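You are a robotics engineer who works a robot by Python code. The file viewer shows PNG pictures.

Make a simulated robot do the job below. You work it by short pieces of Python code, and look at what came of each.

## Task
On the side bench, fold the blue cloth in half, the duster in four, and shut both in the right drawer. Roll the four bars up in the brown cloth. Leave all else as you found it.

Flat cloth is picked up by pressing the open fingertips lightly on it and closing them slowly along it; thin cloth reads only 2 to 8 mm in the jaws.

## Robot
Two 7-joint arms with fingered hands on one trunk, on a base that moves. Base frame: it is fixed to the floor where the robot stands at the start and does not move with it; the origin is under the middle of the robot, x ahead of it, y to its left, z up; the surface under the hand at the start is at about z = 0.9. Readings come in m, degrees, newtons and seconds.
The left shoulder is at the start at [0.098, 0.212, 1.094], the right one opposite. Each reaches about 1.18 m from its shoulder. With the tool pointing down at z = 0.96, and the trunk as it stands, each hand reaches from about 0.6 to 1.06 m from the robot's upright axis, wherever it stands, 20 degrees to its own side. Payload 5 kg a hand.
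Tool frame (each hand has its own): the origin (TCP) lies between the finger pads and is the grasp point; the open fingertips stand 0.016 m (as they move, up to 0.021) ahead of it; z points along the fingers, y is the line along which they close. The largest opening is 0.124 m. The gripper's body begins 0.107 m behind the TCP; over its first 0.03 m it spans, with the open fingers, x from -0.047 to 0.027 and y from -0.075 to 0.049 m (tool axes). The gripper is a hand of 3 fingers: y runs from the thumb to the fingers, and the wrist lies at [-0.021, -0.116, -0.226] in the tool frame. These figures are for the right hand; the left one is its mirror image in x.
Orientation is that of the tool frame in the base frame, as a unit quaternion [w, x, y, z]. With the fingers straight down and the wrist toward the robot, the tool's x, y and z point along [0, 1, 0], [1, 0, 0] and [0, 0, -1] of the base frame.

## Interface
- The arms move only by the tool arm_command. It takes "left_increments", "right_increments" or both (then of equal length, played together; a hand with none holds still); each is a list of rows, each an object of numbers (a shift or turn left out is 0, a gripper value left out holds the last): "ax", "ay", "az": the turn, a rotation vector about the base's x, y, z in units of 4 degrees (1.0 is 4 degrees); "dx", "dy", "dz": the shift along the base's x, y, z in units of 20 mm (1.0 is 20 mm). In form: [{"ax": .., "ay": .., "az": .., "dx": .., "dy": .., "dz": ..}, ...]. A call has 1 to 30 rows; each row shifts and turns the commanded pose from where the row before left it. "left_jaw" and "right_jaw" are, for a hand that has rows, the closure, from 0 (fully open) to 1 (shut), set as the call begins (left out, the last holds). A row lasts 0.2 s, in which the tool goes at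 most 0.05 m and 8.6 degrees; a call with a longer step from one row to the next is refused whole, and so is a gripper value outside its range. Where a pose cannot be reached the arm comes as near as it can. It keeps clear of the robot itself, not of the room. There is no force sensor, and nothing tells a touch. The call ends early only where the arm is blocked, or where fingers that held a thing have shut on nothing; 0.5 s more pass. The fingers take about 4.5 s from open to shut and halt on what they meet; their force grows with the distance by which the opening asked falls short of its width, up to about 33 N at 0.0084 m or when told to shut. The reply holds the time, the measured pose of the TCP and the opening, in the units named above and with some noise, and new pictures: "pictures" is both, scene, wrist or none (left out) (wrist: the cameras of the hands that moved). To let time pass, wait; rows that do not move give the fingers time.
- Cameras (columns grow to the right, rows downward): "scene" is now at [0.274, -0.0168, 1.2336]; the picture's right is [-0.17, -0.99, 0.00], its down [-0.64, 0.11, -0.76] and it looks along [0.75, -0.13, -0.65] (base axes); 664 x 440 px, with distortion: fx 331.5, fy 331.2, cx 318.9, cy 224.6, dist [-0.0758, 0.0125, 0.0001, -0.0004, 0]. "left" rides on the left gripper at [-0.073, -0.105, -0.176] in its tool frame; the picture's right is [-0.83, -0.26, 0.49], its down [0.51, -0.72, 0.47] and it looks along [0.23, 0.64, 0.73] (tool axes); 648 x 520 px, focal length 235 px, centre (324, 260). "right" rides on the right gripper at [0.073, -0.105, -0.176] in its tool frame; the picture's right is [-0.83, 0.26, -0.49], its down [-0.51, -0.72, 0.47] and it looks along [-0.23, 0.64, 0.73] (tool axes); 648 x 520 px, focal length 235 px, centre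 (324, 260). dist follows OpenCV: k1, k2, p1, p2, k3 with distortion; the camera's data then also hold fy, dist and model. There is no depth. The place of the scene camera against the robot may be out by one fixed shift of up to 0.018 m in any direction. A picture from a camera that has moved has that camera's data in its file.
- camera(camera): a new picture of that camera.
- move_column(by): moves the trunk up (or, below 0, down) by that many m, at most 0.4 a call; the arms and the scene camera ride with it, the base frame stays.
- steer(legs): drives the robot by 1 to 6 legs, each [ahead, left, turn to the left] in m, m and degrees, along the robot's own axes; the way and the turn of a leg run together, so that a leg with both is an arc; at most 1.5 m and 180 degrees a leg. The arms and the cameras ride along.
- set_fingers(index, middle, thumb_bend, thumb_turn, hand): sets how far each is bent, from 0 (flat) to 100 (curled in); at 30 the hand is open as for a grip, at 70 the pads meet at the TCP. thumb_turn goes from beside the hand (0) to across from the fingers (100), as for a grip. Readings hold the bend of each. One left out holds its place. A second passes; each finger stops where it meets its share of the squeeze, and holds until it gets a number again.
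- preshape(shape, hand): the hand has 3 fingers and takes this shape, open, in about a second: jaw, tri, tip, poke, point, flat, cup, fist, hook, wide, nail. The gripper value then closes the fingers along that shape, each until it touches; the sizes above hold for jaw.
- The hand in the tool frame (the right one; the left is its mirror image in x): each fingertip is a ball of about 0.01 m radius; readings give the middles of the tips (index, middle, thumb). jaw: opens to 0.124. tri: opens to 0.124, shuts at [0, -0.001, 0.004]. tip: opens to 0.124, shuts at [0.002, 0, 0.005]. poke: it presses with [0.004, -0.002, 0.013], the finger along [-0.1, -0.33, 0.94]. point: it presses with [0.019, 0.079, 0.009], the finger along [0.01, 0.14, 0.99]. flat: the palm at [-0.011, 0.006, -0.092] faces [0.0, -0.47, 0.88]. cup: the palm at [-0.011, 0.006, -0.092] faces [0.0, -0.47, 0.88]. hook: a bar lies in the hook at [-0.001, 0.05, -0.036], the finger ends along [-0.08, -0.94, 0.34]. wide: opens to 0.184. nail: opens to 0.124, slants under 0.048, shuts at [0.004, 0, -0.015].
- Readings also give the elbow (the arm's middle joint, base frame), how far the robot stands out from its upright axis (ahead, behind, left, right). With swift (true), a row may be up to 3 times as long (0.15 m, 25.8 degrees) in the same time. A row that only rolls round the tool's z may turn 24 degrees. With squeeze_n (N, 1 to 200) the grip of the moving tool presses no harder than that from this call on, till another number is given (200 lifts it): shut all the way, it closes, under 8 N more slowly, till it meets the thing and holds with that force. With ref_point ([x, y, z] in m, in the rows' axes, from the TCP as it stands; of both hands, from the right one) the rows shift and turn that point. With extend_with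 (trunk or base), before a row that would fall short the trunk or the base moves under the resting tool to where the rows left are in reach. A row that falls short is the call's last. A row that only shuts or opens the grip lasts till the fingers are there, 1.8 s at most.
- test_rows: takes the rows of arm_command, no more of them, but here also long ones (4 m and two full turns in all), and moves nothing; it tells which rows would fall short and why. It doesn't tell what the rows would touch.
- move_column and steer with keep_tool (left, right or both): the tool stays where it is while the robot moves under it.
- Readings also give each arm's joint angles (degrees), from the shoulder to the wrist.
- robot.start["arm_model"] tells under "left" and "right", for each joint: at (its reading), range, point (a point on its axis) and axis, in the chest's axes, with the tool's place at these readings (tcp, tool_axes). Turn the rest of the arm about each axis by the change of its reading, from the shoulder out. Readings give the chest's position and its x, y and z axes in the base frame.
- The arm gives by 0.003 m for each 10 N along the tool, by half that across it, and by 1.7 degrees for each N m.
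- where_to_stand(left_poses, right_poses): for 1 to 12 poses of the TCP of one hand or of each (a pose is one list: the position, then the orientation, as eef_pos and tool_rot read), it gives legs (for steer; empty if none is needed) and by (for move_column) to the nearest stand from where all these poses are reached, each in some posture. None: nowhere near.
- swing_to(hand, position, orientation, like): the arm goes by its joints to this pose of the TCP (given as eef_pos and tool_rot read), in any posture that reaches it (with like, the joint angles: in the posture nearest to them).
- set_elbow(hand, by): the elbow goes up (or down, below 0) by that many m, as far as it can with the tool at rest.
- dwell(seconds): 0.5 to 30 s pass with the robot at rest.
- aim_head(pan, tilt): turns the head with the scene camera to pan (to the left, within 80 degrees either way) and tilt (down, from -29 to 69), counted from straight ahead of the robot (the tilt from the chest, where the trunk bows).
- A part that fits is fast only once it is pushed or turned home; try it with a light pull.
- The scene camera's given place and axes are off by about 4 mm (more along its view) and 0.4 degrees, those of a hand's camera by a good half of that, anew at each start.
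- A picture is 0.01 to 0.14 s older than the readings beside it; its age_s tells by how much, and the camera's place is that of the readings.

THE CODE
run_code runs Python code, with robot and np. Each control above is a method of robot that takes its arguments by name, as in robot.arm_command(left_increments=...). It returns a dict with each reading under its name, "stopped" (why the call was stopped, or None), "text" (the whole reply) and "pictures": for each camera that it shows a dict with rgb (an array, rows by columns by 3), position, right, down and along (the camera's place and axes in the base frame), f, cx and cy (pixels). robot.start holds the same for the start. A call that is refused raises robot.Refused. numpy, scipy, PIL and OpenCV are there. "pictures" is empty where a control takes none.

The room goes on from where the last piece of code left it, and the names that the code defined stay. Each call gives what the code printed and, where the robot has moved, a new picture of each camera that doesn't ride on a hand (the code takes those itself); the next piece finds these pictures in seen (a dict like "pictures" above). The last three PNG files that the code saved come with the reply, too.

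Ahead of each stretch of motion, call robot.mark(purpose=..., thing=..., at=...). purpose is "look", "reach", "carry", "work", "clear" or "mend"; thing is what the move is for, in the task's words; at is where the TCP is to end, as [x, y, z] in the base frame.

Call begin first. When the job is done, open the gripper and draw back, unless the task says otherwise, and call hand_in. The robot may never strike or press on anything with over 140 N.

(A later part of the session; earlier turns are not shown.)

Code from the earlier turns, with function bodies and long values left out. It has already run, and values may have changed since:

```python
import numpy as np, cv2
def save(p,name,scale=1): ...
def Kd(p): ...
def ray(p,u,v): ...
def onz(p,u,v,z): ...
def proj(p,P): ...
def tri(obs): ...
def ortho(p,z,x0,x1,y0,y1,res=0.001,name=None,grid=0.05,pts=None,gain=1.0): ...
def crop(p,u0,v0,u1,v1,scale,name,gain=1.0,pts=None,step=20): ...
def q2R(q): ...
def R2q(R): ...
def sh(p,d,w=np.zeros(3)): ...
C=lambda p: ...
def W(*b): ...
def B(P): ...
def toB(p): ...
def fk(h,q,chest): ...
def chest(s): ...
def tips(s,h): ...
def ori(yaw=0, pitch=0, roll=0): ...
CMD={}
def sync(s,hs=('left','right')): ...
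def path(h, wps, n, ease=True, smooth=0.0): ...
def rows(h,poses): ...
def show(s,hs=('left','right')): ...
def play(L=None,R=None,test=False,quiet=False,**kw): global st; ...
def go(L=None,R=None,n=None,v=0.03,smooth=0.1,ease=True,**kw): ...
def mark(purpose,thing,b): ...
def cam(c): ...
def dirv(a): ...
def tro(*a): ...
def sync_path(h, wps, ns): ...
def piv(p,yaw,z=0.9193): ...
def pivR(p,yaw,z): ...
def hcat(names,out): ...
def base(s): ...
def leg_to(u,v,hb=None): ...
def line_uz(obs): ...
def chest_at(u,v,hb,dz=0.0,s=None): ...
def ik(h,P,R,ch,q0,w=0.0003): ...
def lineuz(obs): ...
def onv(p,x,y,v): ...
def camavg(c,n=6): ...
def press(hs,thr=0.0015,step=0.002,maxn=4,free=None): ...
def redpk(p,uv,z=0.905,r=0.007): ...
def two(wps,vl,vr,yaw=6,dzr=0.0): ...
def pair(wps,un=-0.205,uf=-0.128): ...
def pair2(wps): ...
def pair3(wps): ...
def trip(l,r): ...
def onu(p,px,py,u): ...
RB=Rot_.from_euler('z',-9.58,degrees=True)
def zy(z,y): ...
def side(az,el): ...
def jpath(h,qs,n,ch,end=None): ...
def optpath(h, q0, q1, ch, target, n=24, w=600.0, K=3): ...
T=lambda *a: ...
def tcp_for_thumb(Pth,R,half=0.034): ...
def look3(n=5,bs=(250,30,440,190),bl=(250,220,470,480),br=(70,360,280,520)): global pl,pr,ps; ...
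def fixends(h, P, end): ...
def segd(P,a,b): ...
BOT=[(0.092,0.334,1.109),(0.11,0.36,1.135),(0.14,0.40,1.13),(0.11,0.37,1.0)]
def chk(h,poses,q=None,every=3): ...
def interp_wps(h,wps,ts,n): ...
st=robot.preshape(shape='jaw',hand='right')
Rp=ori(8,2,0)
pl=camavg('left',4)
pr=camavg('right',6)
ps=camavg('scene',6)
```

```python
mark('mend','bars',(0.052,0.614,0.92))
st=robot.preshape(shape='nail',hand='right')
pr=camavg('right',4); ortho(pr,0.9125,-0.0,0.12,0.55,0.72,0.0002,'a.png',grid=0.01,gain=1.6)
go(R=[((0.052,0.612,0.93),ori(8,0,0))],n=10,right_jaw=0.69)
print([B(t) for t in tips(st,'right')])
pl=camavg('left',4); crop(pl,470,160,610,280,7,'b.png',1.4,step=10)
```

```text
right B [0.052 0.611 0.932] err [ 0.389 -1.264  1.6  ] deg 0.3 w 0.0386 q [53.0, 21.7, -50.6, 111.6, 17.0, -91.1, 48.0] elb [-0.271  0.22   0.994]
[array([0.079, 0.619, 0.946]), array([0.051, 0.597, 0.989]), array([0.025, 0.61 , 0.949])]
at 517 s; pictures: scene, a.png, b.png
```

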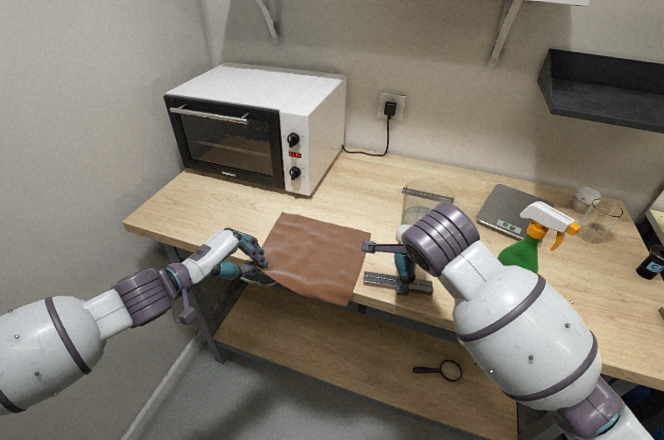

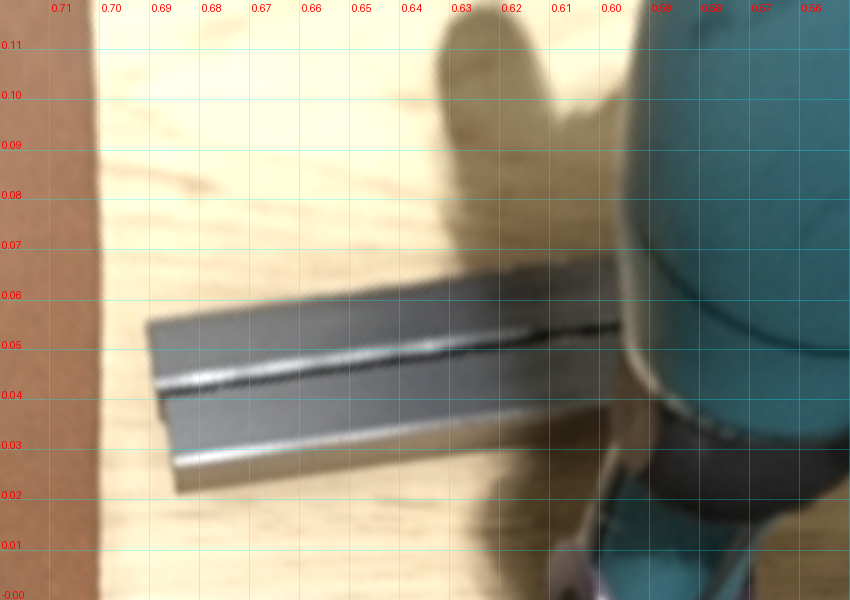

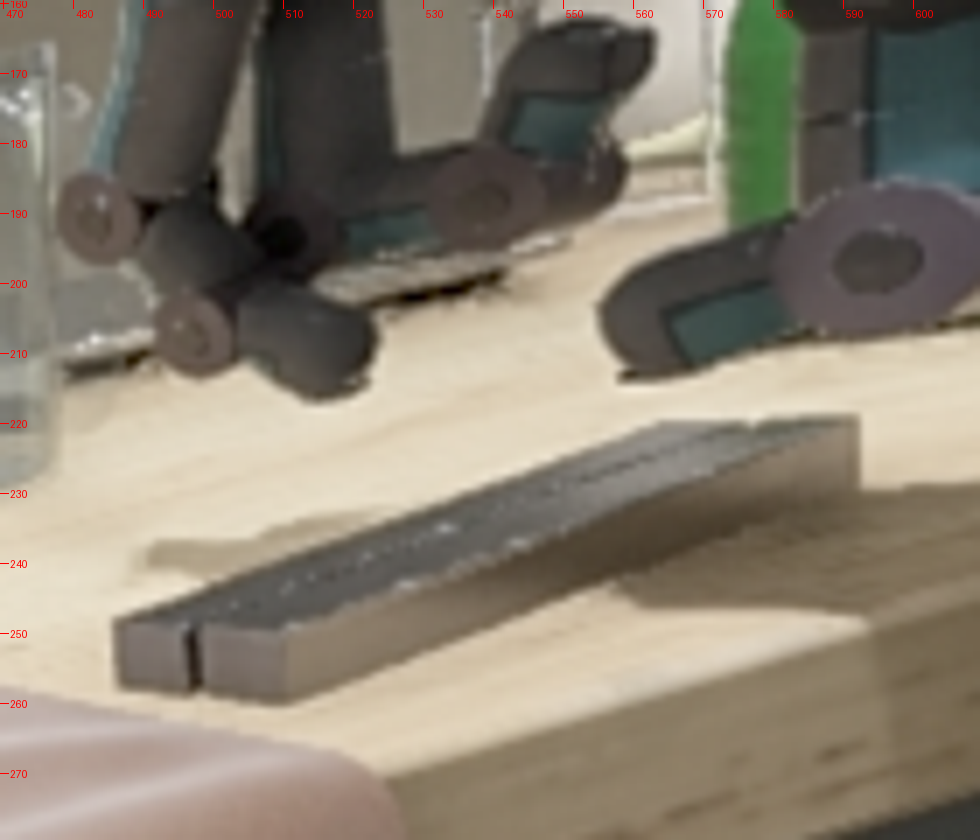

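```python
Rp=ori(8,2.5,0)
go(R=[((0.053,0.6135,0.90),Rp),((0.053,0.6135,0.8945),Rp)],n=7)
press(['right'],free={'right':0.0013},thr=0.001,step=0.0015,maxn=3)
print([B(t) for t in tips(st,'right')])
mark('work','bars',B(CMD['right'][0]))
play(R=[CMD['right']]*5,right_jaw=1.0,squeeze_n=16)
print([B(t) for t in tips(st,'right')])
pl=camavg('left',4); crop(pl,470,160,610,280,7,'b.png',1.4,step=10)
```

```text
right B [0.053 0.612 0.896] err [ 0.488 -1.463  1.5  ] deg 0.3 w 0.0386 q [50.6, 22.5, -52.5, 110.4, 13.1, -86.0, 49.3] elb [-0.289  0.214  0.982]
right B [0.054 0.612 0.894] err [ 0.8   -1.512  1.5  ] deg 0.3 w 0.0386 q [50.5, 22.5, -52.5, 110.3, 13.0, -85.8, 49.3] elb [-0.289  0.214  0.982]
right B [0.053 0.612 0.894] err [ 0.471 -1.364  3.   ] deg 0.5 w 0.0384 q [50.5, 22.5, -52.4, 110.2, 13.1, -85.8, 49.2] elb [-0.289  0.215  0.982]
[array([0.081, 0.62 , 0.91 ]), array([0.05 , 0.598, 0.951]), array([0.024, 0.611, 0.911])]
right B [0.053 0.613 0.894] err [ 0.289 -0.888  2.1  ] deg 0.5 w 0.0232 q [50.4, 22.5, -52.5, 110.2, 13.0, -85.7, 49.2] elb [-0.289  0.215  0.982]
[array([0.072, 0.62 , 0.909]), array([0.048, 0.598, 0.964]), array([0.029, 0.612, 0.91 ])]
at 522 s; pictures: scene, b.png
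```

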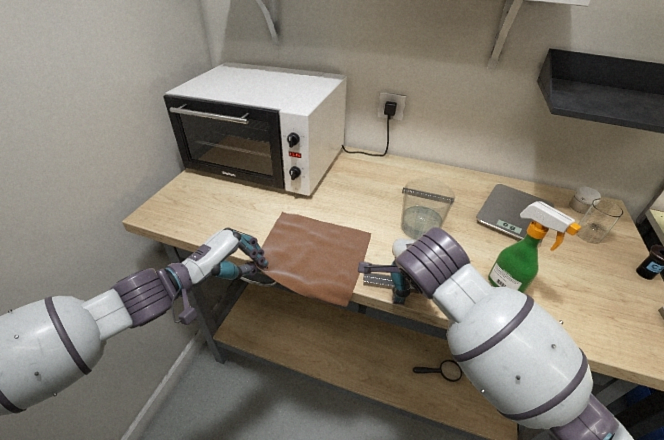

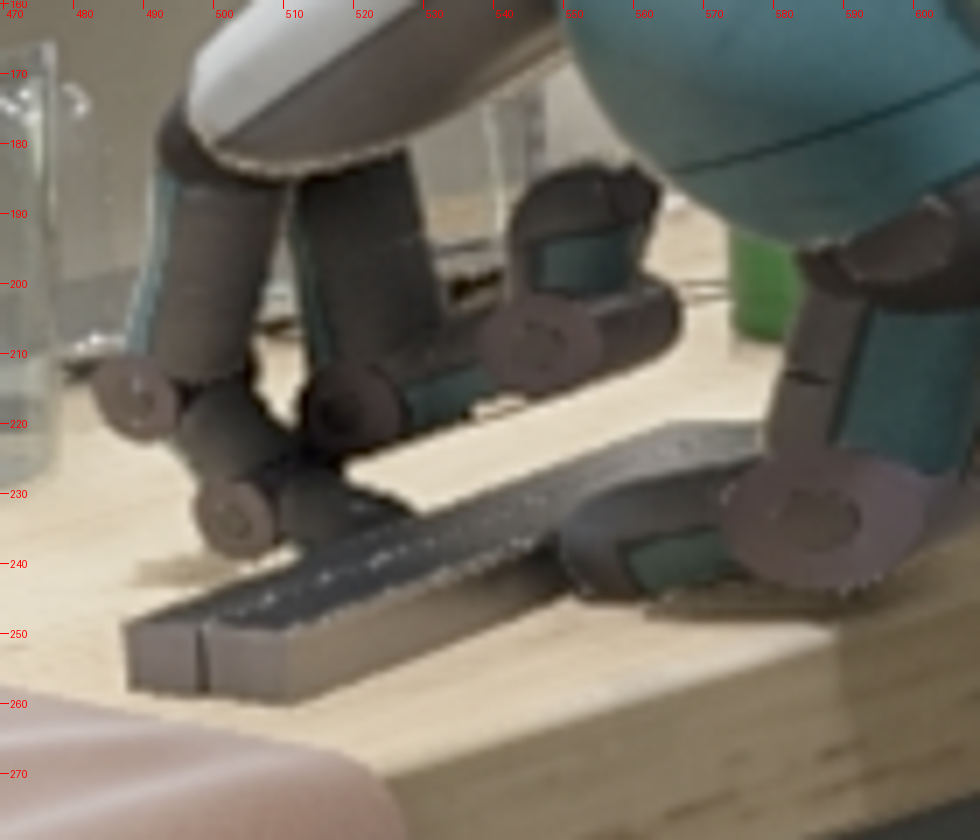

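```python
mark('carry','bars',(0.055,0.82,0.90))
go(R=[((0.053,0.6135,0.910),Rp)],n=5)
print([B(t) for t in tips(st,'right')])
pl=camavg('left',4); crop(pl,470,160,610,280,7,'b.png',1.4,step=10)
pr=camavg('right',4); crop(pr,200,200,420,400,4.5,'a.png',2.0,step=20)
```

```text
right B [0.054 0.612 0.91 ] err [ 0.866 -1.298  0.1  ] deg 0.3 w 0.0223 q [51.2, 22.3, -51.8, 111.3, 13.6, -87.5, 48.9] elb [-0.284  0.216  0.985]
[array([0.072, 0.62 , 0.926]), array([0.049, 0.598, 0.981]), array([0.03 , 0.611, 0.926])]
at 524 s; pictures: scene, b.png, a.png
```

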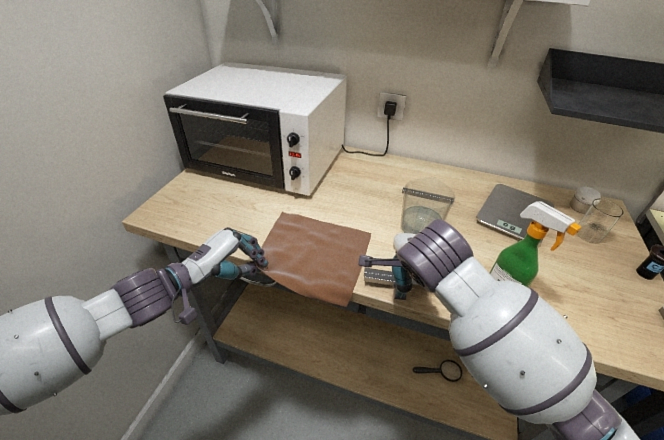

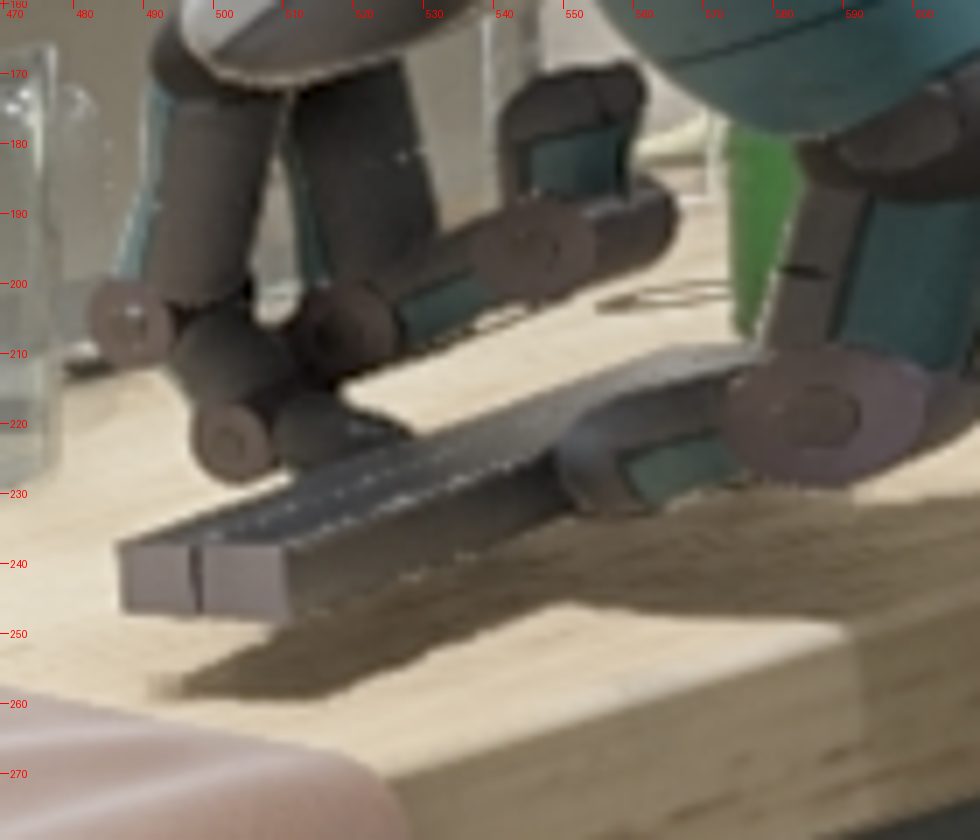

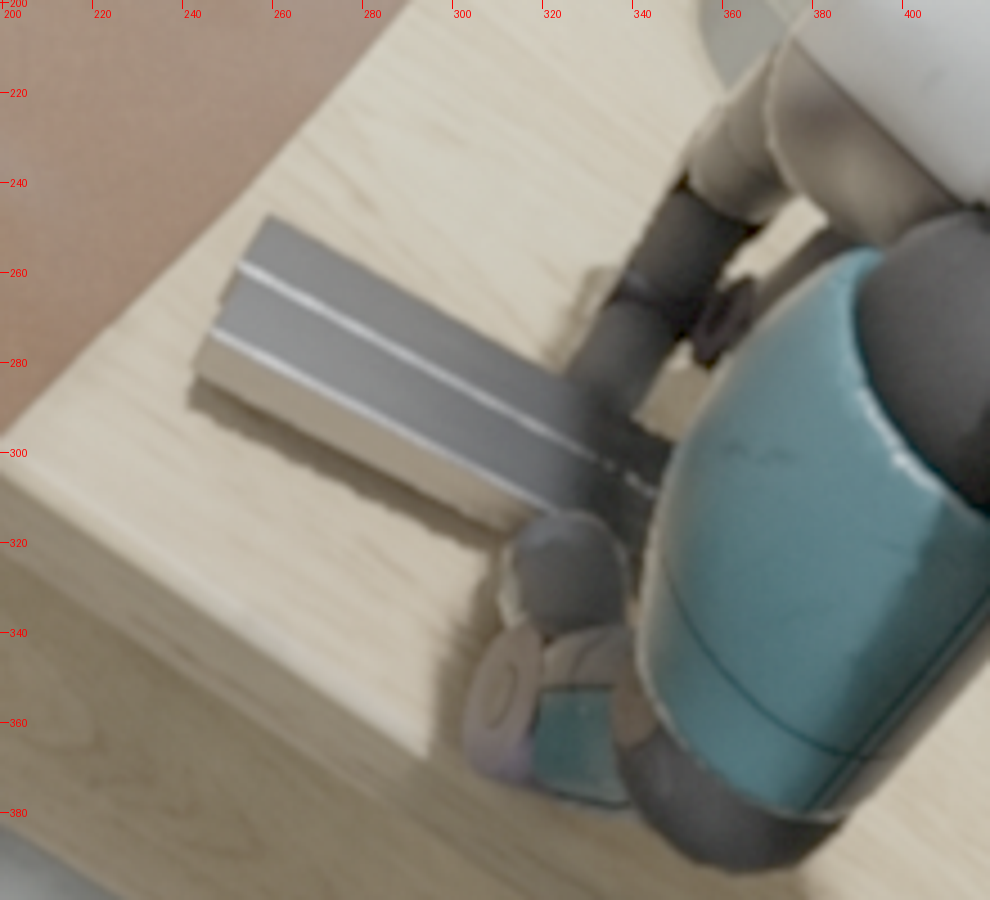

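```python
def campos(h,P,R):
    M=(RB.inv()*R).as_matrix(); return np.array(P)+M@np.array([0.073 if h=='right' else -0.073,-0.105,-0.176])
def toolpt(P,R,t): return np.array(P)+(RB.inv()*R).as_matrix()@np.array(t)
Rq=ori(0.5,2.5,0)
wr=[((0.053,0.66,0.918),ori(6,2.5,0)),((0.049,0.80,0.918),ori(1,2.5,0)),((0.048,0.826,0.908),Rq)]
print('right cam',campos('right',wr[-1][0],Rq))
PLc,RLc=B(CMD['left'][0]),CMD['left'][1]
print('left cam',campos('left',PLc,RLc),'knuckle',toolpt(PLc,RLc,(-0.03,0.06,-0.1)),'back',toolpt(PLc,RLc,(-0.03,0.0,-0.15)))
go(R=wr,n=14,test=True)
```

```text
right cam [-0.065  0.898  1.079]
left cam [-0.212  0.92   1.009] knuckle [-0.028  0.925  1.042] back [-0.103  0.947  1.041]
every row is in reach
right fingertips at the last pose, as now bent (base frame): [[0.649, 0.369, 0.925], [0.621, 0.355, 0.98], [0.606, 0.374, 0.925]]
at 526 s; pictures: scene
```

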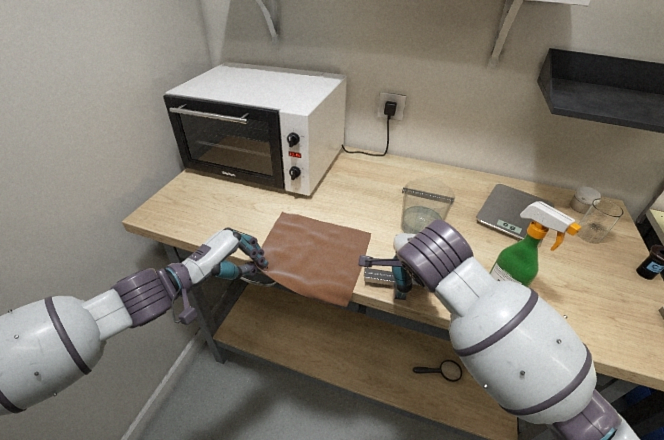

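```python
mark('carry','bars',(0.048,0.826,0.897))
go(R=wr+[((0.048,0.827,0.897),Rq)],n=20)
print([B(t) for t in tips(st,'right')])
pr=camavg('right',4); pl=camavg('left',4)
crop(pr,130,130,450,420,3.1,'a.png',1.8,step=20); save(pl,'b.png',1.5)
```

```text
right B [0.048 0.826 0.897] err [ 0.133 -1.173  0.1  ] deg 0.5 w 0.0214 q [55.7, -1.4, -60.8, 92.0, 0.3, -93.4, 60.5] elb [-0.246  0.415  0.987]
[array([0.068, 0.831, 0.912]), array([0.042, 0.812, 0.968]), array([0.024, 0.828, 0.913])]
at 531 s; pictures: scene, a.png, b.png
```

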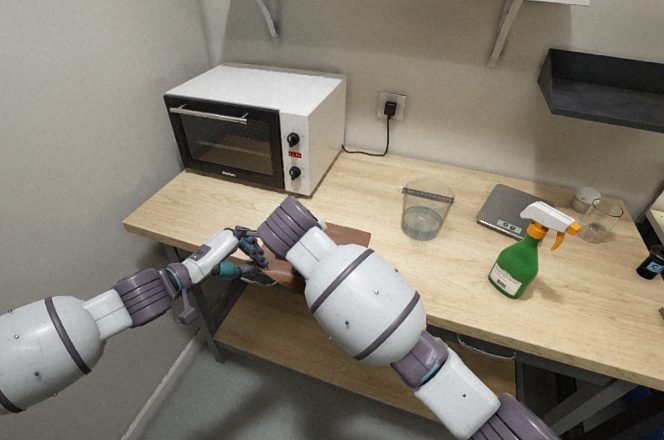

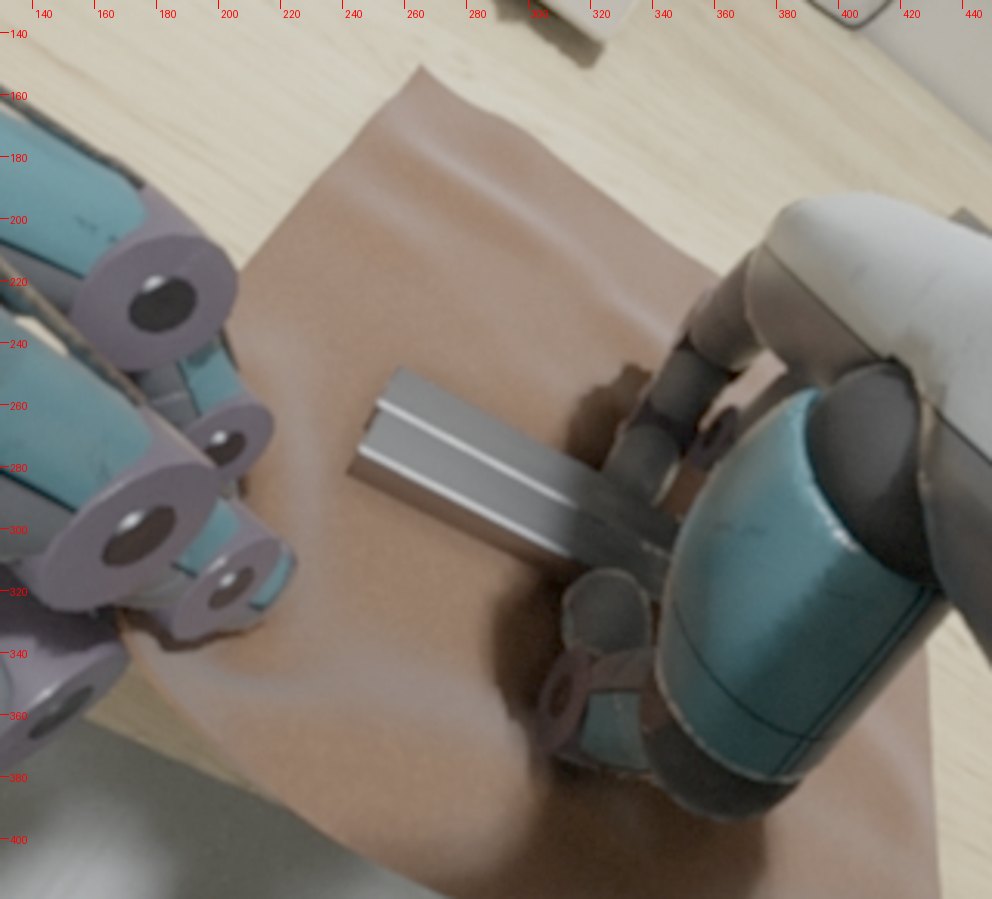

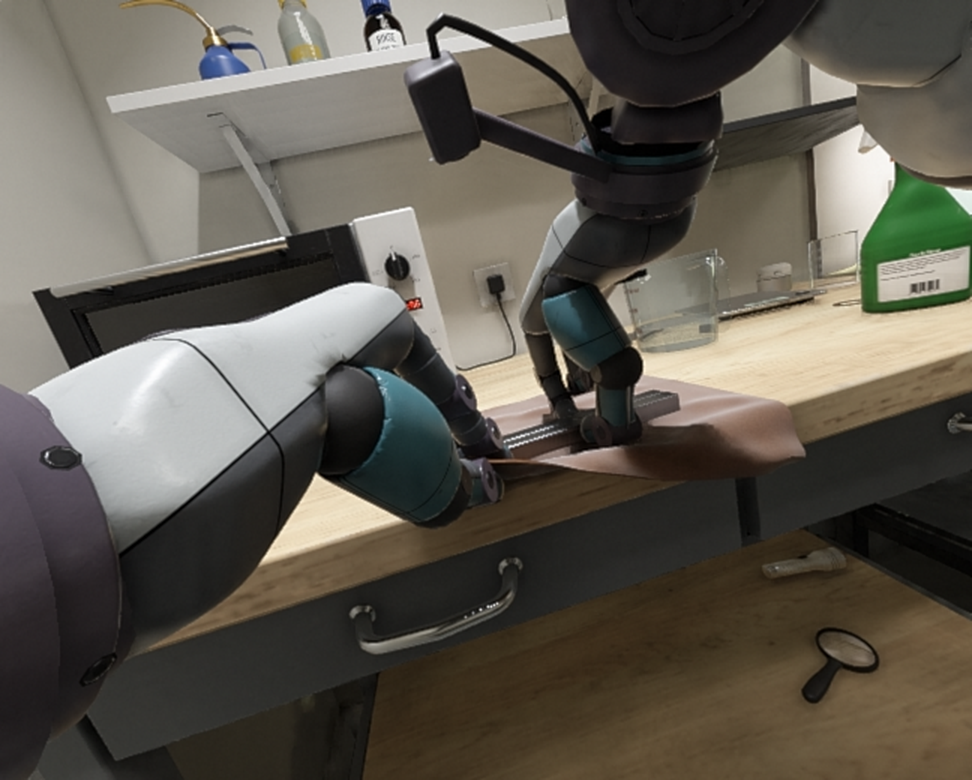

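```python
mark('clear','bars',(0.03,0.76,0.96))
PRa=[CMD['right']]*3+path('right',[((0.048,0.825,0.925),Rq),((0.02,0.70,0.97),ori(-10,8,0))],9)
play(R=PRa,right_jaw=0.68)
ps=camavg('scene',6); pr=camavg('right',4)
ortho(pr,0.914,-0.08,0.24,0.66,1.0,0.0004,'a.png',grid=0.02,gain=1.6)
crop(ps,560,190,640,280,9,'b.png',1.2,step=5)
crop(ps,390,170,470,250,10,'c.png',1.2,step=5)
```

```text
right B [0.021 0.698 0.971] err [ 0.694 -1.819  0.8  ] deg 0.1 w 0.0414 q [53.8, 8.7, -57.6, 111.9, -4.6, -107.4, 64.2] elb [-0.256  0.329  0.978]
at 534 s; pictures: scene, a.png, b.png, c.png
```

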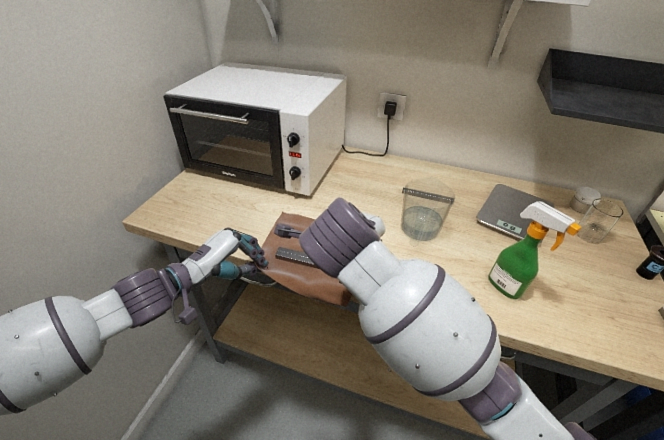

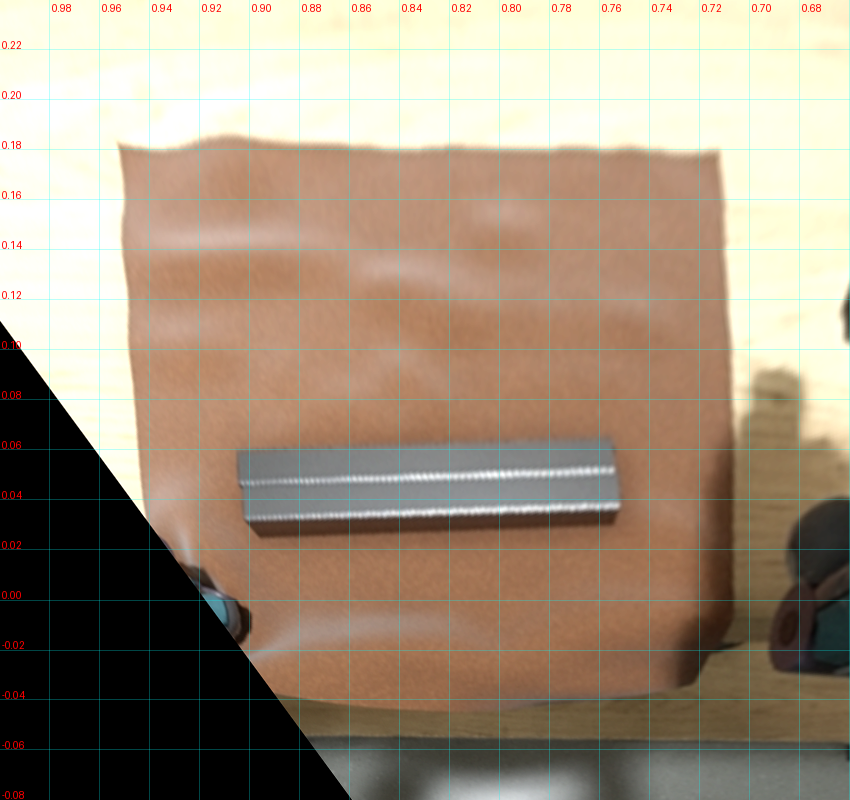

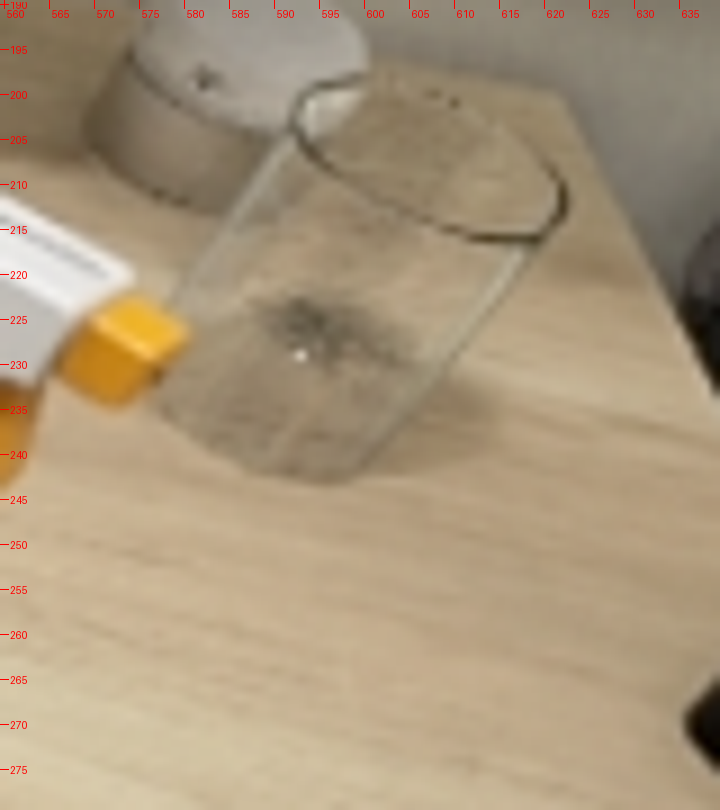

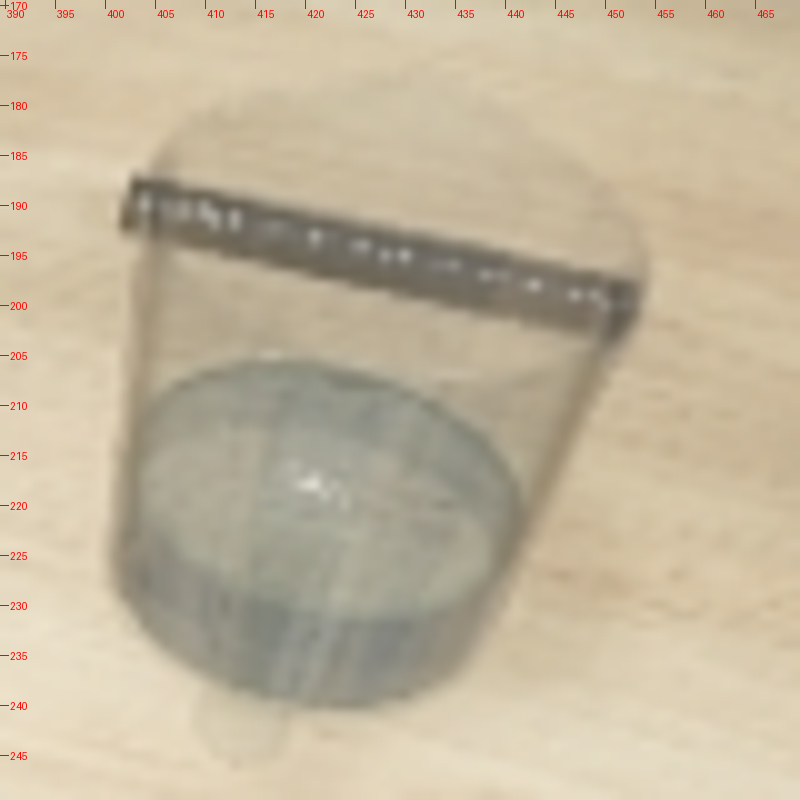

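```python
b3l=onz(ps,402.7,188.7,0.9125); b3r=onz(ps,453,199,0.9125); print(b3l,b3r,(b3l+b3r)/2,np.linalg.norm(b3l-b3r))
mark('clear','brown cloth',(-0.012,0.908,0.924))
st=robot.preshape(shape='tip',hand='left')
wl=[((-0.02,0.915,0.96),ori(0,28,-28)),((0.02,0.87,1.02),ori(0,14,-36))]
wr=[((0.0,0.55,0.975),ori(-25,15,0))]
go(L=wl,R=wr,n=10,test=True)
mark('reach','bar',(0.40,0.585,0.95))
go(L=wl,R=wr,n=10,left_jaw=0.75)
st=robot.steer(legs=[leg_to(-0.54,0.585,0)]); sync(st); show(st); print(base(st),st['stopped'])
st=robot.aim_head(pan=0,tilt=45)
ps=camavg('scene',5); save(ps,'a.png',1.5)
```

```text
[0.393 0.657 0.912] [0.396 0.513 0.912] [0.394 0.585 0.912] 0.14391593113869314
every row is in reach
left fingertips at the last pose, as now bent (base frame): [[0.672, 0.4, 1.034], [0.602, 0.458, 1.054], [0.545, 0.423, 1.002]]
right fingertips at the last pose, as now bent (base frame): [[0.559, 0.092, 0.998], [0.514, 0.102, 1.03], [0.51, 0.124, 0.983]]
left B [0.02  0.868 1.021] err [-0.017 -1.766  0.7  ] deg 0.3 w 0.0279 q [36.1, 77.1, -37.7, 119.9, 59.3, -21.3, 53.7] elb [-0.5    1.255  1.23 ]
right B [0.001 0.548 0.976] err [ 0.731 -1.529  0.8  ] deg 0.3 w 0.0414 q [48.7, 21.1, -55.0, 123.7, -12.7, -113.8, 70.7] elb [-0.299  0.226  0.97 ]
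left B [0.083 0.865 1.022] err [0. 0. 0.] deg 0.0 w 0.0295 q [36.0, 77.2, -37.7, 119.9, 59.4, -21.2, 53.7] elb [-0.434  1.256  1.231]
right B [0.061 0.545 0.977] err [0. 0. 0.] deg 0.0 w 0.0413 q [48.8, 21.1, -55.0, 123.7, -12.7, -113.9, 70.7] elb [-0.24   0.225  0.97 ]
(np.float64(-0.5461983237674561), np.float64(0.5833342533347593), 0.17999999999999972) None
at 541 s; pictures: scene, a.png
```

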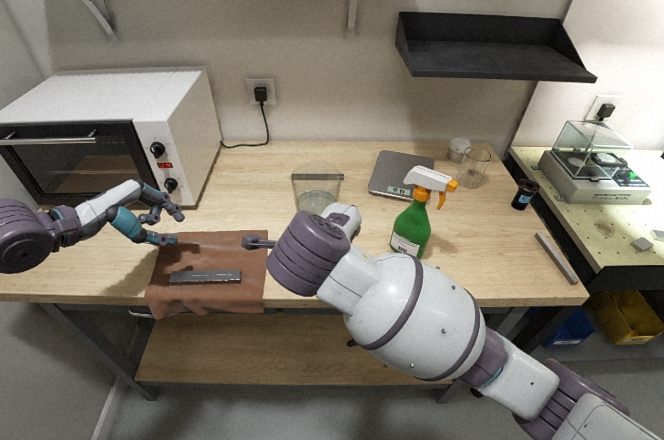

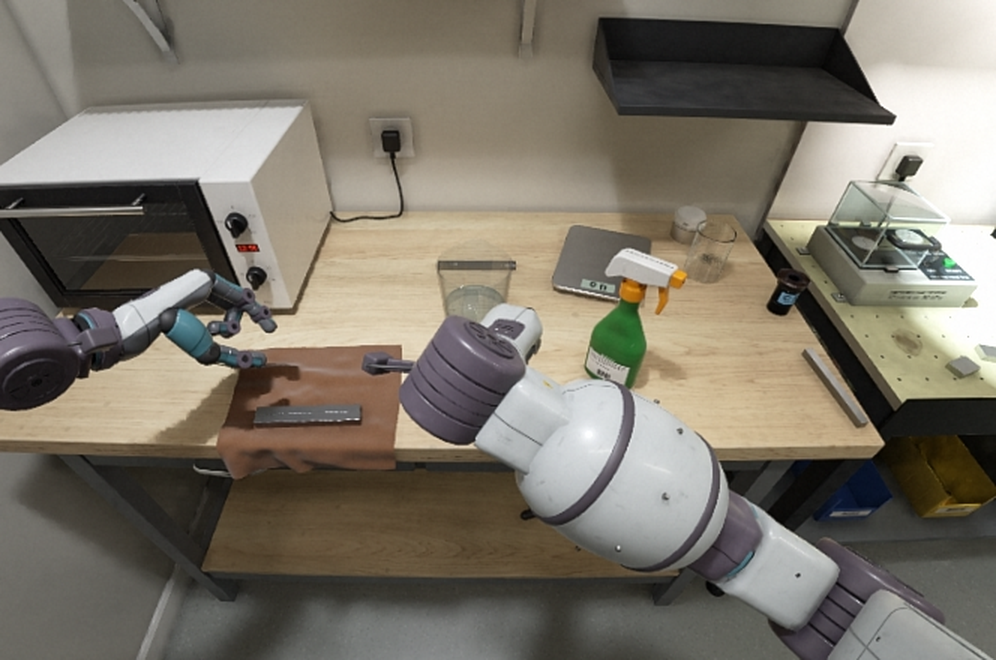

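```python
ch=chest(st)
crop(ps,520,220,600,300,10,'a.png',1.2,step=5)
b4f=onz(ps,539,233,0.9125); b4n=onz(ps,575.5,280,0.9125); print(b4f,b4n,(b4f+b4n)/2,np.linalg.norm(b4f-b4n),np.degrees(np.arctan2(*(b4f-b4n)[[1,0]])))
qr=np.array(st['right_joint angles']); ql=np.array(st['left_joint angles'])
for yaw in (-90,-80,80,90,100):
    q,e,pts=ik('right',np.array((0.105,0.033,0.895)),ori(yaw,2.5,0),ch,np.array([70,50,-70,90,20,-60,30.]));print(yaw,np.round(q),round(e,4),pts[3],pts[5])
q,e,pts=ik('left',np.array((0.40,0.587,0.915)),ori(0,0,-46),ch,ql);print(np.round(q),round(e,4),pts[3],pts[5],campos('left',(0.40,0.587,0.915),ori(0,0,-46)))
```

```text
[0.169 0.046 0.912] [0.03  0.028 0.912] [0.099 0.037 0.912] 0.1404751225453283 7.242313926467006
-90 [  53.   58.  -46.   96.   29. -107.  113.] 0.0001 [-0.321 -0.021  1.137] [0.084 0.159 1.115]
-80 [ 55.  62. -51.  99.  30. -99. 109.] 0.0001 [-0.334 -0.039  1.162] [0.062 0.153 1.115]
80 [ 48.  57. -25.  68.  99. -88. -86.] 0.0001 [-0.332 -0.021  1.127] [ 0.104 -0.094  1.115]
90 [ 53.  55. -28.  64.  98. -95. -95.] 0.0001 [-0.309 -0.011  1.129] [ 0.127 -0.093  1.115]
100 [  57.   53.  -31.   61.   97. -101. -103.] 0.0001 [-0.286 -0.     1.133] [ 0.148 -0.087  1.115]
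[ 68.  19. -49.  58.  72. -38.  29.] 0.0001 [-0.127  0.927  1.079] [0.284 0.764 1.056] [0.295 0.663 1.09 ]
at 541 s; pictures: a.png
```

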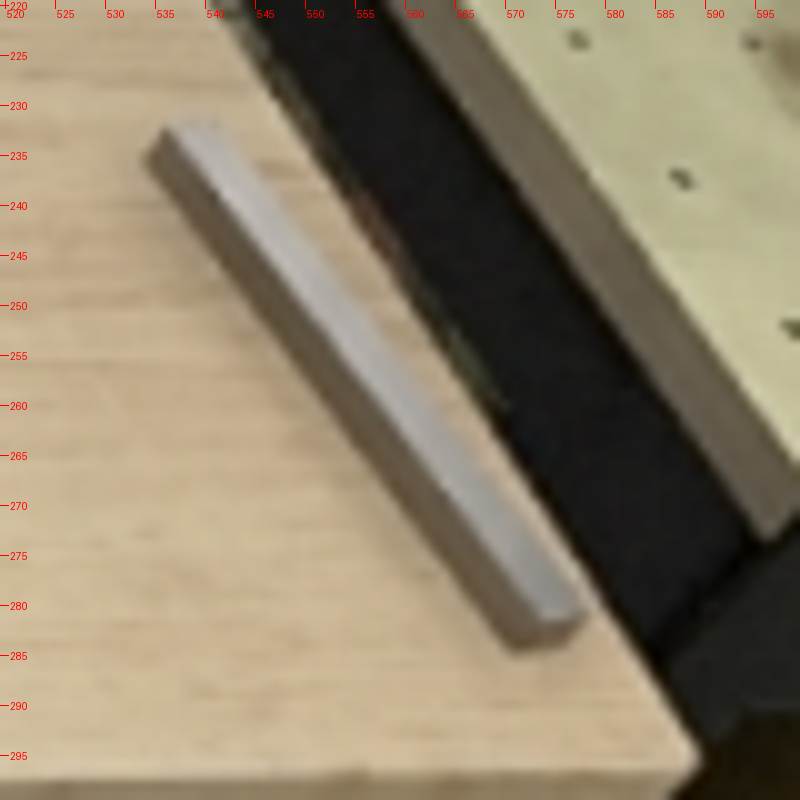

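```python
R4=ori(-83,2.5,0); R3=ori(-1,0,-46)
wr=[((0.0,0.45,0.98),ori(-22,20,0)),((-0.005,0.26,0.98),ori(-42,18,0)),((0.05,0.10,0.97),ori(-68,8,0)),((0.10,0.037,0.935),R4)]
wl=[((0.2,0.74,1.08),ori(0,6,-42)),((0.33,0.64,1.09),R3),((0.398,0.60,1.04),R3),((0.398,0.59,0.96),R3)]
PRa=path('right',wr,28,smooth=0.1); PLa=path('left',wl,28,smooth=0.1)
chk('right',PRa,every=4); chk('left',PLa,every=4)
print(min(min(np.linalg.norm(campos('right',B(p),R)-np.array(b)) for b in BOT) for p,R in PRa))
play(L=PLa,R=PRa,test=True)
```

```text
r [0.032 0.5   0.978] [  46.   28.  -55.  131.  -13. -112.   71.] 0.0 elb [-0.272  0.172  0.974] wr [-0.14   0.552  1.159] bottle 0.153
r [0.003 0.429 0.98 ] [  41.   38.  -52.  138.  -13. -109.   73.] 0.0 elb [-0.32   0.098  0.994] wr [-0.175  0.485  1.153] bottle 0.124
r [-0.003  0.334  0.98 ] [  36.   46.  -44.  139.   -9. -110.   78.] 0.0 elb [-0.361  0.044  1.021] wr [-0.166  0.419  1.156] bottle 0.120
r [0.006 0.234 0.978] [  32.   52.  -33.  135.   -1. -110.   84.] 0.0 elb [-0.393  0.004  1.053] wr [-0.131  0.344  1.162] bottle 0.162
r [0.036 0.143 0.972] [  32.   53.  -24.  125.    8. -111.   87.] 0.0 elb [-0.393 -0.003  1.062] wr [-0.06   0.268  1.172] bottle 0.161
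r [0.07  0.076 0.955] [  35.   51.  -20.  113.   11. -112.   89.] 0.0 elb [-0.372  0.009  1.057] wr [0.01  0.203 1.168] bottle 0.165
r [0.1   0.037 0.935] [  39.   47.  -19.  102.   12. -112.   91.] 0.0 elb [-0.346  0.026  1.05 ] wr [0.064 0.159 1.155] bottle 0.183
l [0.115 0.831 1.038] [ 43.  70. -39. 118.  62. -30.  52.] 0.0 elb [-0.397  1.237  1.191] wr [-0.032  0.986  1.176] bottle 0.441
l [0.162 0.78  1.061] [ 51.  60. -40. 113.  64. -40.  53.] 0.0 elb [-0.333  1.199  1.149] wr [0.024 0.942 1.201] bottle 0.387
l [0.225 0.721 1.081] [ 60.  49. -43. 104.  65. -47.  53.] 0.0 elb [-0.255  1.141  1.125] wr [0.097 0.89  1.222] bottle 0.336
l [0.3   0.664 1.087] [ 68.  38. -46.  90.  68. -50.  49.] 0.0 elb [-0.181  1.07   1.121] wr [0.183 0.84  1.228] bottle 0.311
l [0.366 0.619 1.062] [ 72.  29. -48.  75.  69. -49.  43.] 0.0 elb [-0.132  1.     1.122] wr [0.254 0.798 1.204] bottle 0.322
l [0.396 0.597 1.008] [ 72.  23. -49.  65.  71. -45.  36.] 0.0 elb [-0.119  0.958  1.111] wr [0.283 0.776 1.15 ] bottle 0.343
l [0.398 0.59  0.96 ] [ 70.  21. -49.  61.  72. -41.  32.] 0.0 elb [-0.123  0.942  1.094] wr [0.285 0.769 1.101] bottle 0.355
0.07218064736888676
every row is in reach
left fingertips at the last pose, as now bent (base frame): [[0.959, 0.067, 0.957], [0.942, 0.127, 0.989], [0.91, 0.079, 0.957]]
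right fingertips at the last pose, as now bent (base frame): [[0.553, -0.448, 0.951], [0.538, -0.412, 0.991], [0.555, -0.387, 0.949]]
at 541 s; pictures: scene
```

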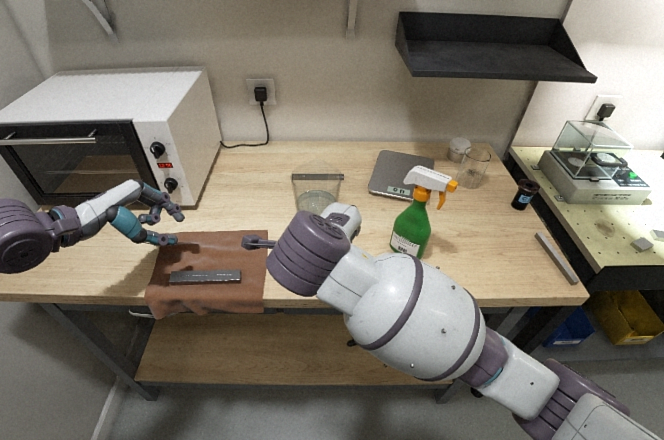

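```python
mark('reach','bar',(0.398,0.59,0.96))
play(L=PLa,R=PRa,right_jaw=0.79)
print([B(t) for t in tips(st,'left')],[B(t) for t in tips(st,'right')])
pr=camavg('right',5); pl=camavg('left',5)
ortho(pr,0.9125,0.0,0.2,-0.04,0.12,0.0002,'a.png',grid=0.01,gain=1.6)
ortho(pl,0.9125,0.32,0.46,0.48,0.70,0.00022,'b.png',grid=0.01,gain=1.3)
save(pl,'c.png',1.5)
```

```text
left B [0.4   0.589 0.959] err [ 2.319 -0.76  -0.9  ] deg 0.1 w 0.0295 q [69.5, 20.7, -47.9, 60.8, 71.6, -41.7, 31.1] elb [-0.122  0.938  1.092]
right B [0.102 0.036 0.934] err [ 1.953 -1.132 -0.5  ] deg 0.2 w 0.0267 q [39.1, 47.3, -18.6, 101.3, 11.3, -112.0, 90.2] elb [-0.344  0.027  1.049]
[array([0.424, 0.584, 0.957]), array([0.397, 0.639, 0.989]), array([0.375, 0.587, 0.957])] [array([0.11 , 0.015, 0.951]), array([0.088, 0.04 , 0.99 ]), array([0.103, 0.061, 0.95 ])]
at 547 s; pictures: scene, a.png, b.png, c.png
```

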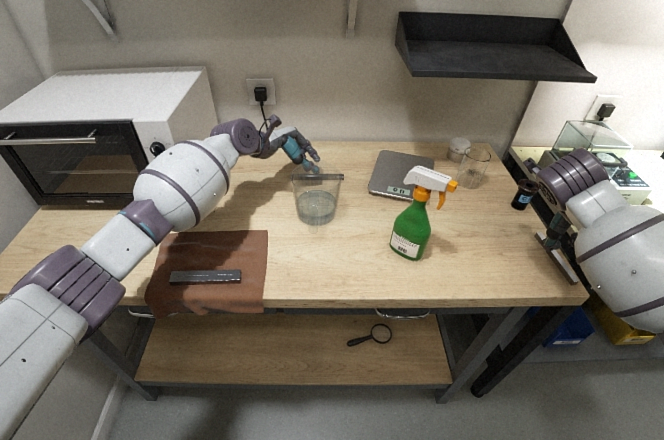

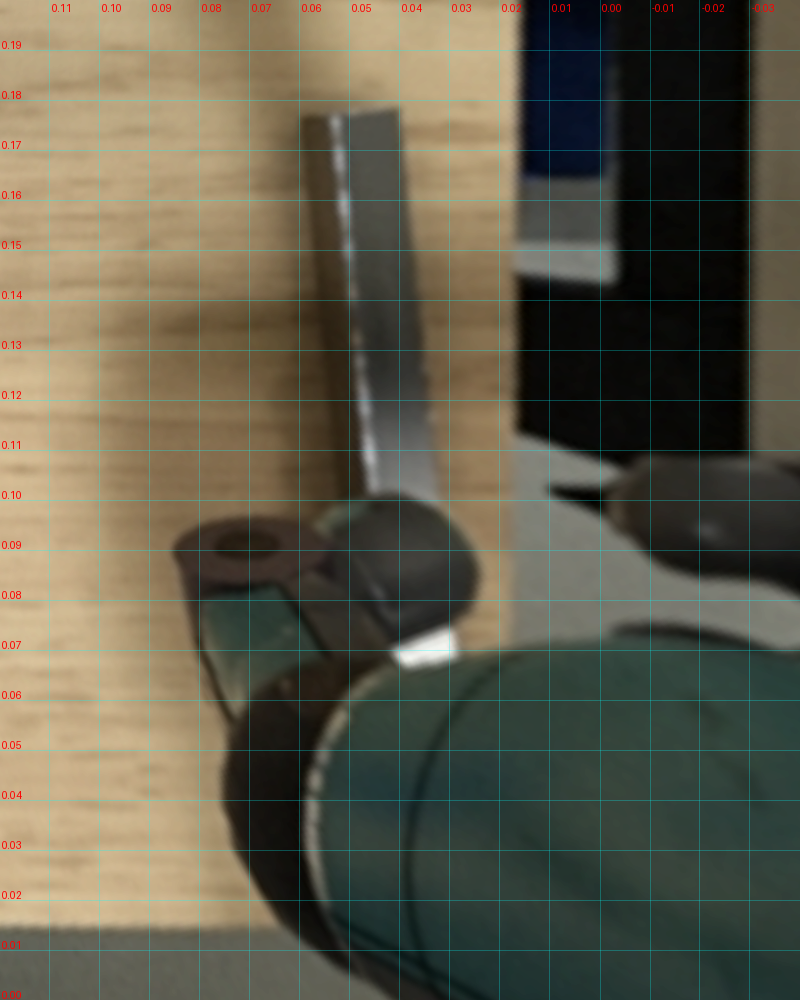

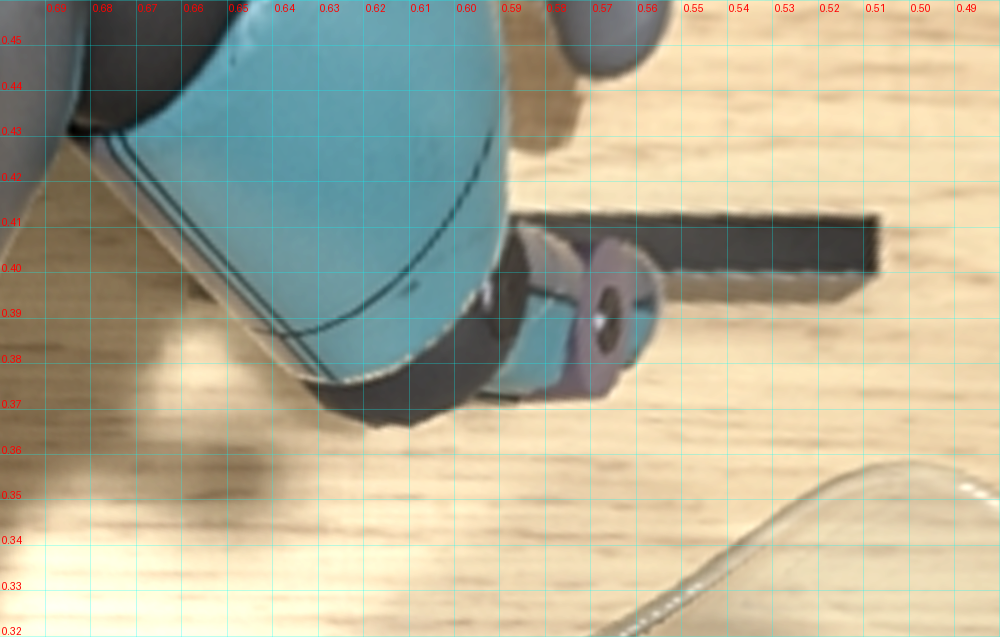

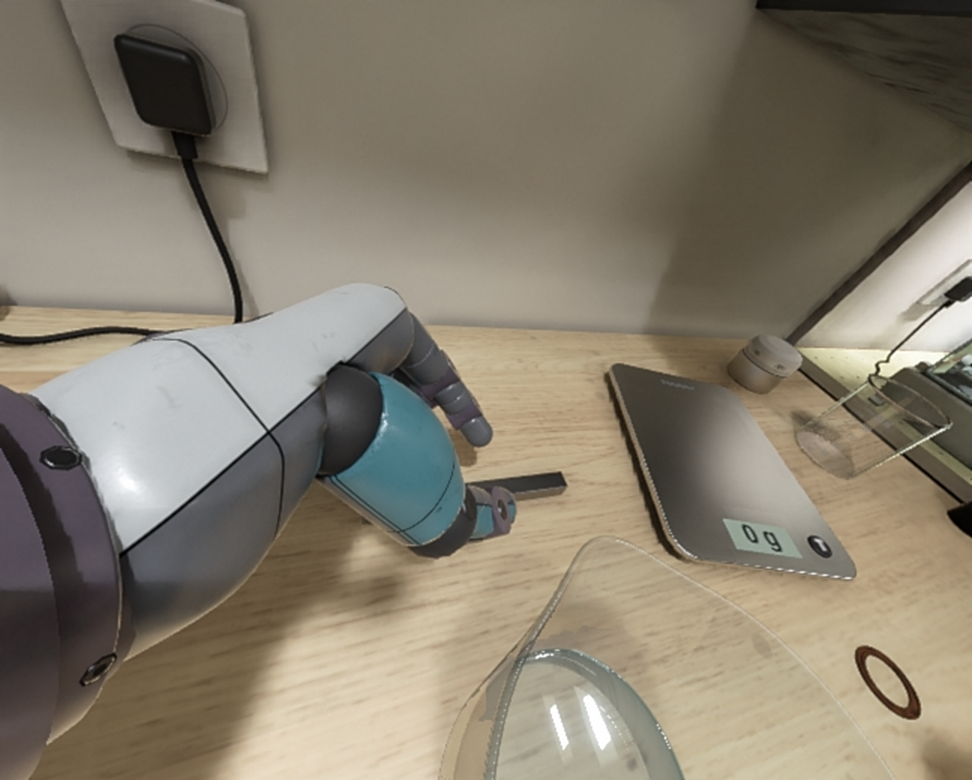

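```python
print('spout',onz(pl,400,358,1.035),onz(pl,400,358,1.02))
R4=ori(-84,2.5,0); R3=ori(0,0,-46)
mark('reach','bar',(0.404,0.586,0.911))
go(L=[((0.404,0.586,0.93),R3),((0.404,0.586,0.914),R3)],R=[((0.0965,0.038,0.91),R4),((0.0965,0.038,0.897),R4)],n=8)
press(['left','right'],free={'left':-0.0007,'right':-0.0003},thr=0.0017,step=0.002,maxn=4)
print([B(t) for t in tips(st,'left')],[B(t) for t in tips(st,'right')])
pr=camavg('right',3); pl=camavg('left',3)
crop(pr,200,200,420,400,4.5,'a.png',2.0,step=20); crop(pl,240,220,460,420,4.5,'b.png',1.3,step=20)
```

```text
spout [0.323 0.593 1.035] [0.328 0.581 1.02 ]
left B [0.406 0.586 0.915] err [1.997 0.243 1.5  ] deg 0.2 w 0.03 q [67.9, 18.1, -47.2, 55.5, 72.6, -38.7, 26.7] elb [-0.124  0.917  1.079]
right B [0.098 0.037 0.896] err [ 1.817 -1.022 -0.5  ] deg 0.3 w 0.0267 q [37.0, 46.4, -19.7, 99.4, 10.1, -109.3, 92.8] elb [-0.352  0.033  1.039]
right B [0.099 0.037 0.894] err [ 2.145 -0.561 -0.8  ] deg 0.1 w 0.0267 q [37.0, 46.3, -19.7, 99.3, 10.0, -109.2, 92.8] elb [-0.352  0.033  1.038]
right B [0.098 0.037 0.892] err [ 1.389 -0.891 -0.9  ] deg 0.1 w 0.0267 q [36.8, 46.3, -19.7, 99.2, 10.0, -109.0, 92.9] elb [-0.353  0.034  1.037]
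right B [0.099 0.038 0.891] err [ 2.227 -0.446  0.5  ] deg 0.1 w 0.0267 q [36.8, 46.2, -19.7, 99.1, 9.9, -108.9, 92.9] elb [-0.353  0.034  1.037]
right B [0.098 0.038 0.892] err [1.946 0.014 2.6  ] deg 0.2 w 0.0266 q [36.7, 46.1, -19.6, 99.1, 9.9, -108.8, 92.9] elb [-0.354  0.034  1.036]
[array([0.429, 0.581, 0.914]), array([0.402, 0.636, 0.946]), array([0.38 , 0.583, 0.914])] [array([0.106, 0.017, 0.908]), array([0.085, 0.043, 0.947]), array([0.098, 0.062, 0.907])]
at 552 s; pictures: scene, a.png, b.png
```

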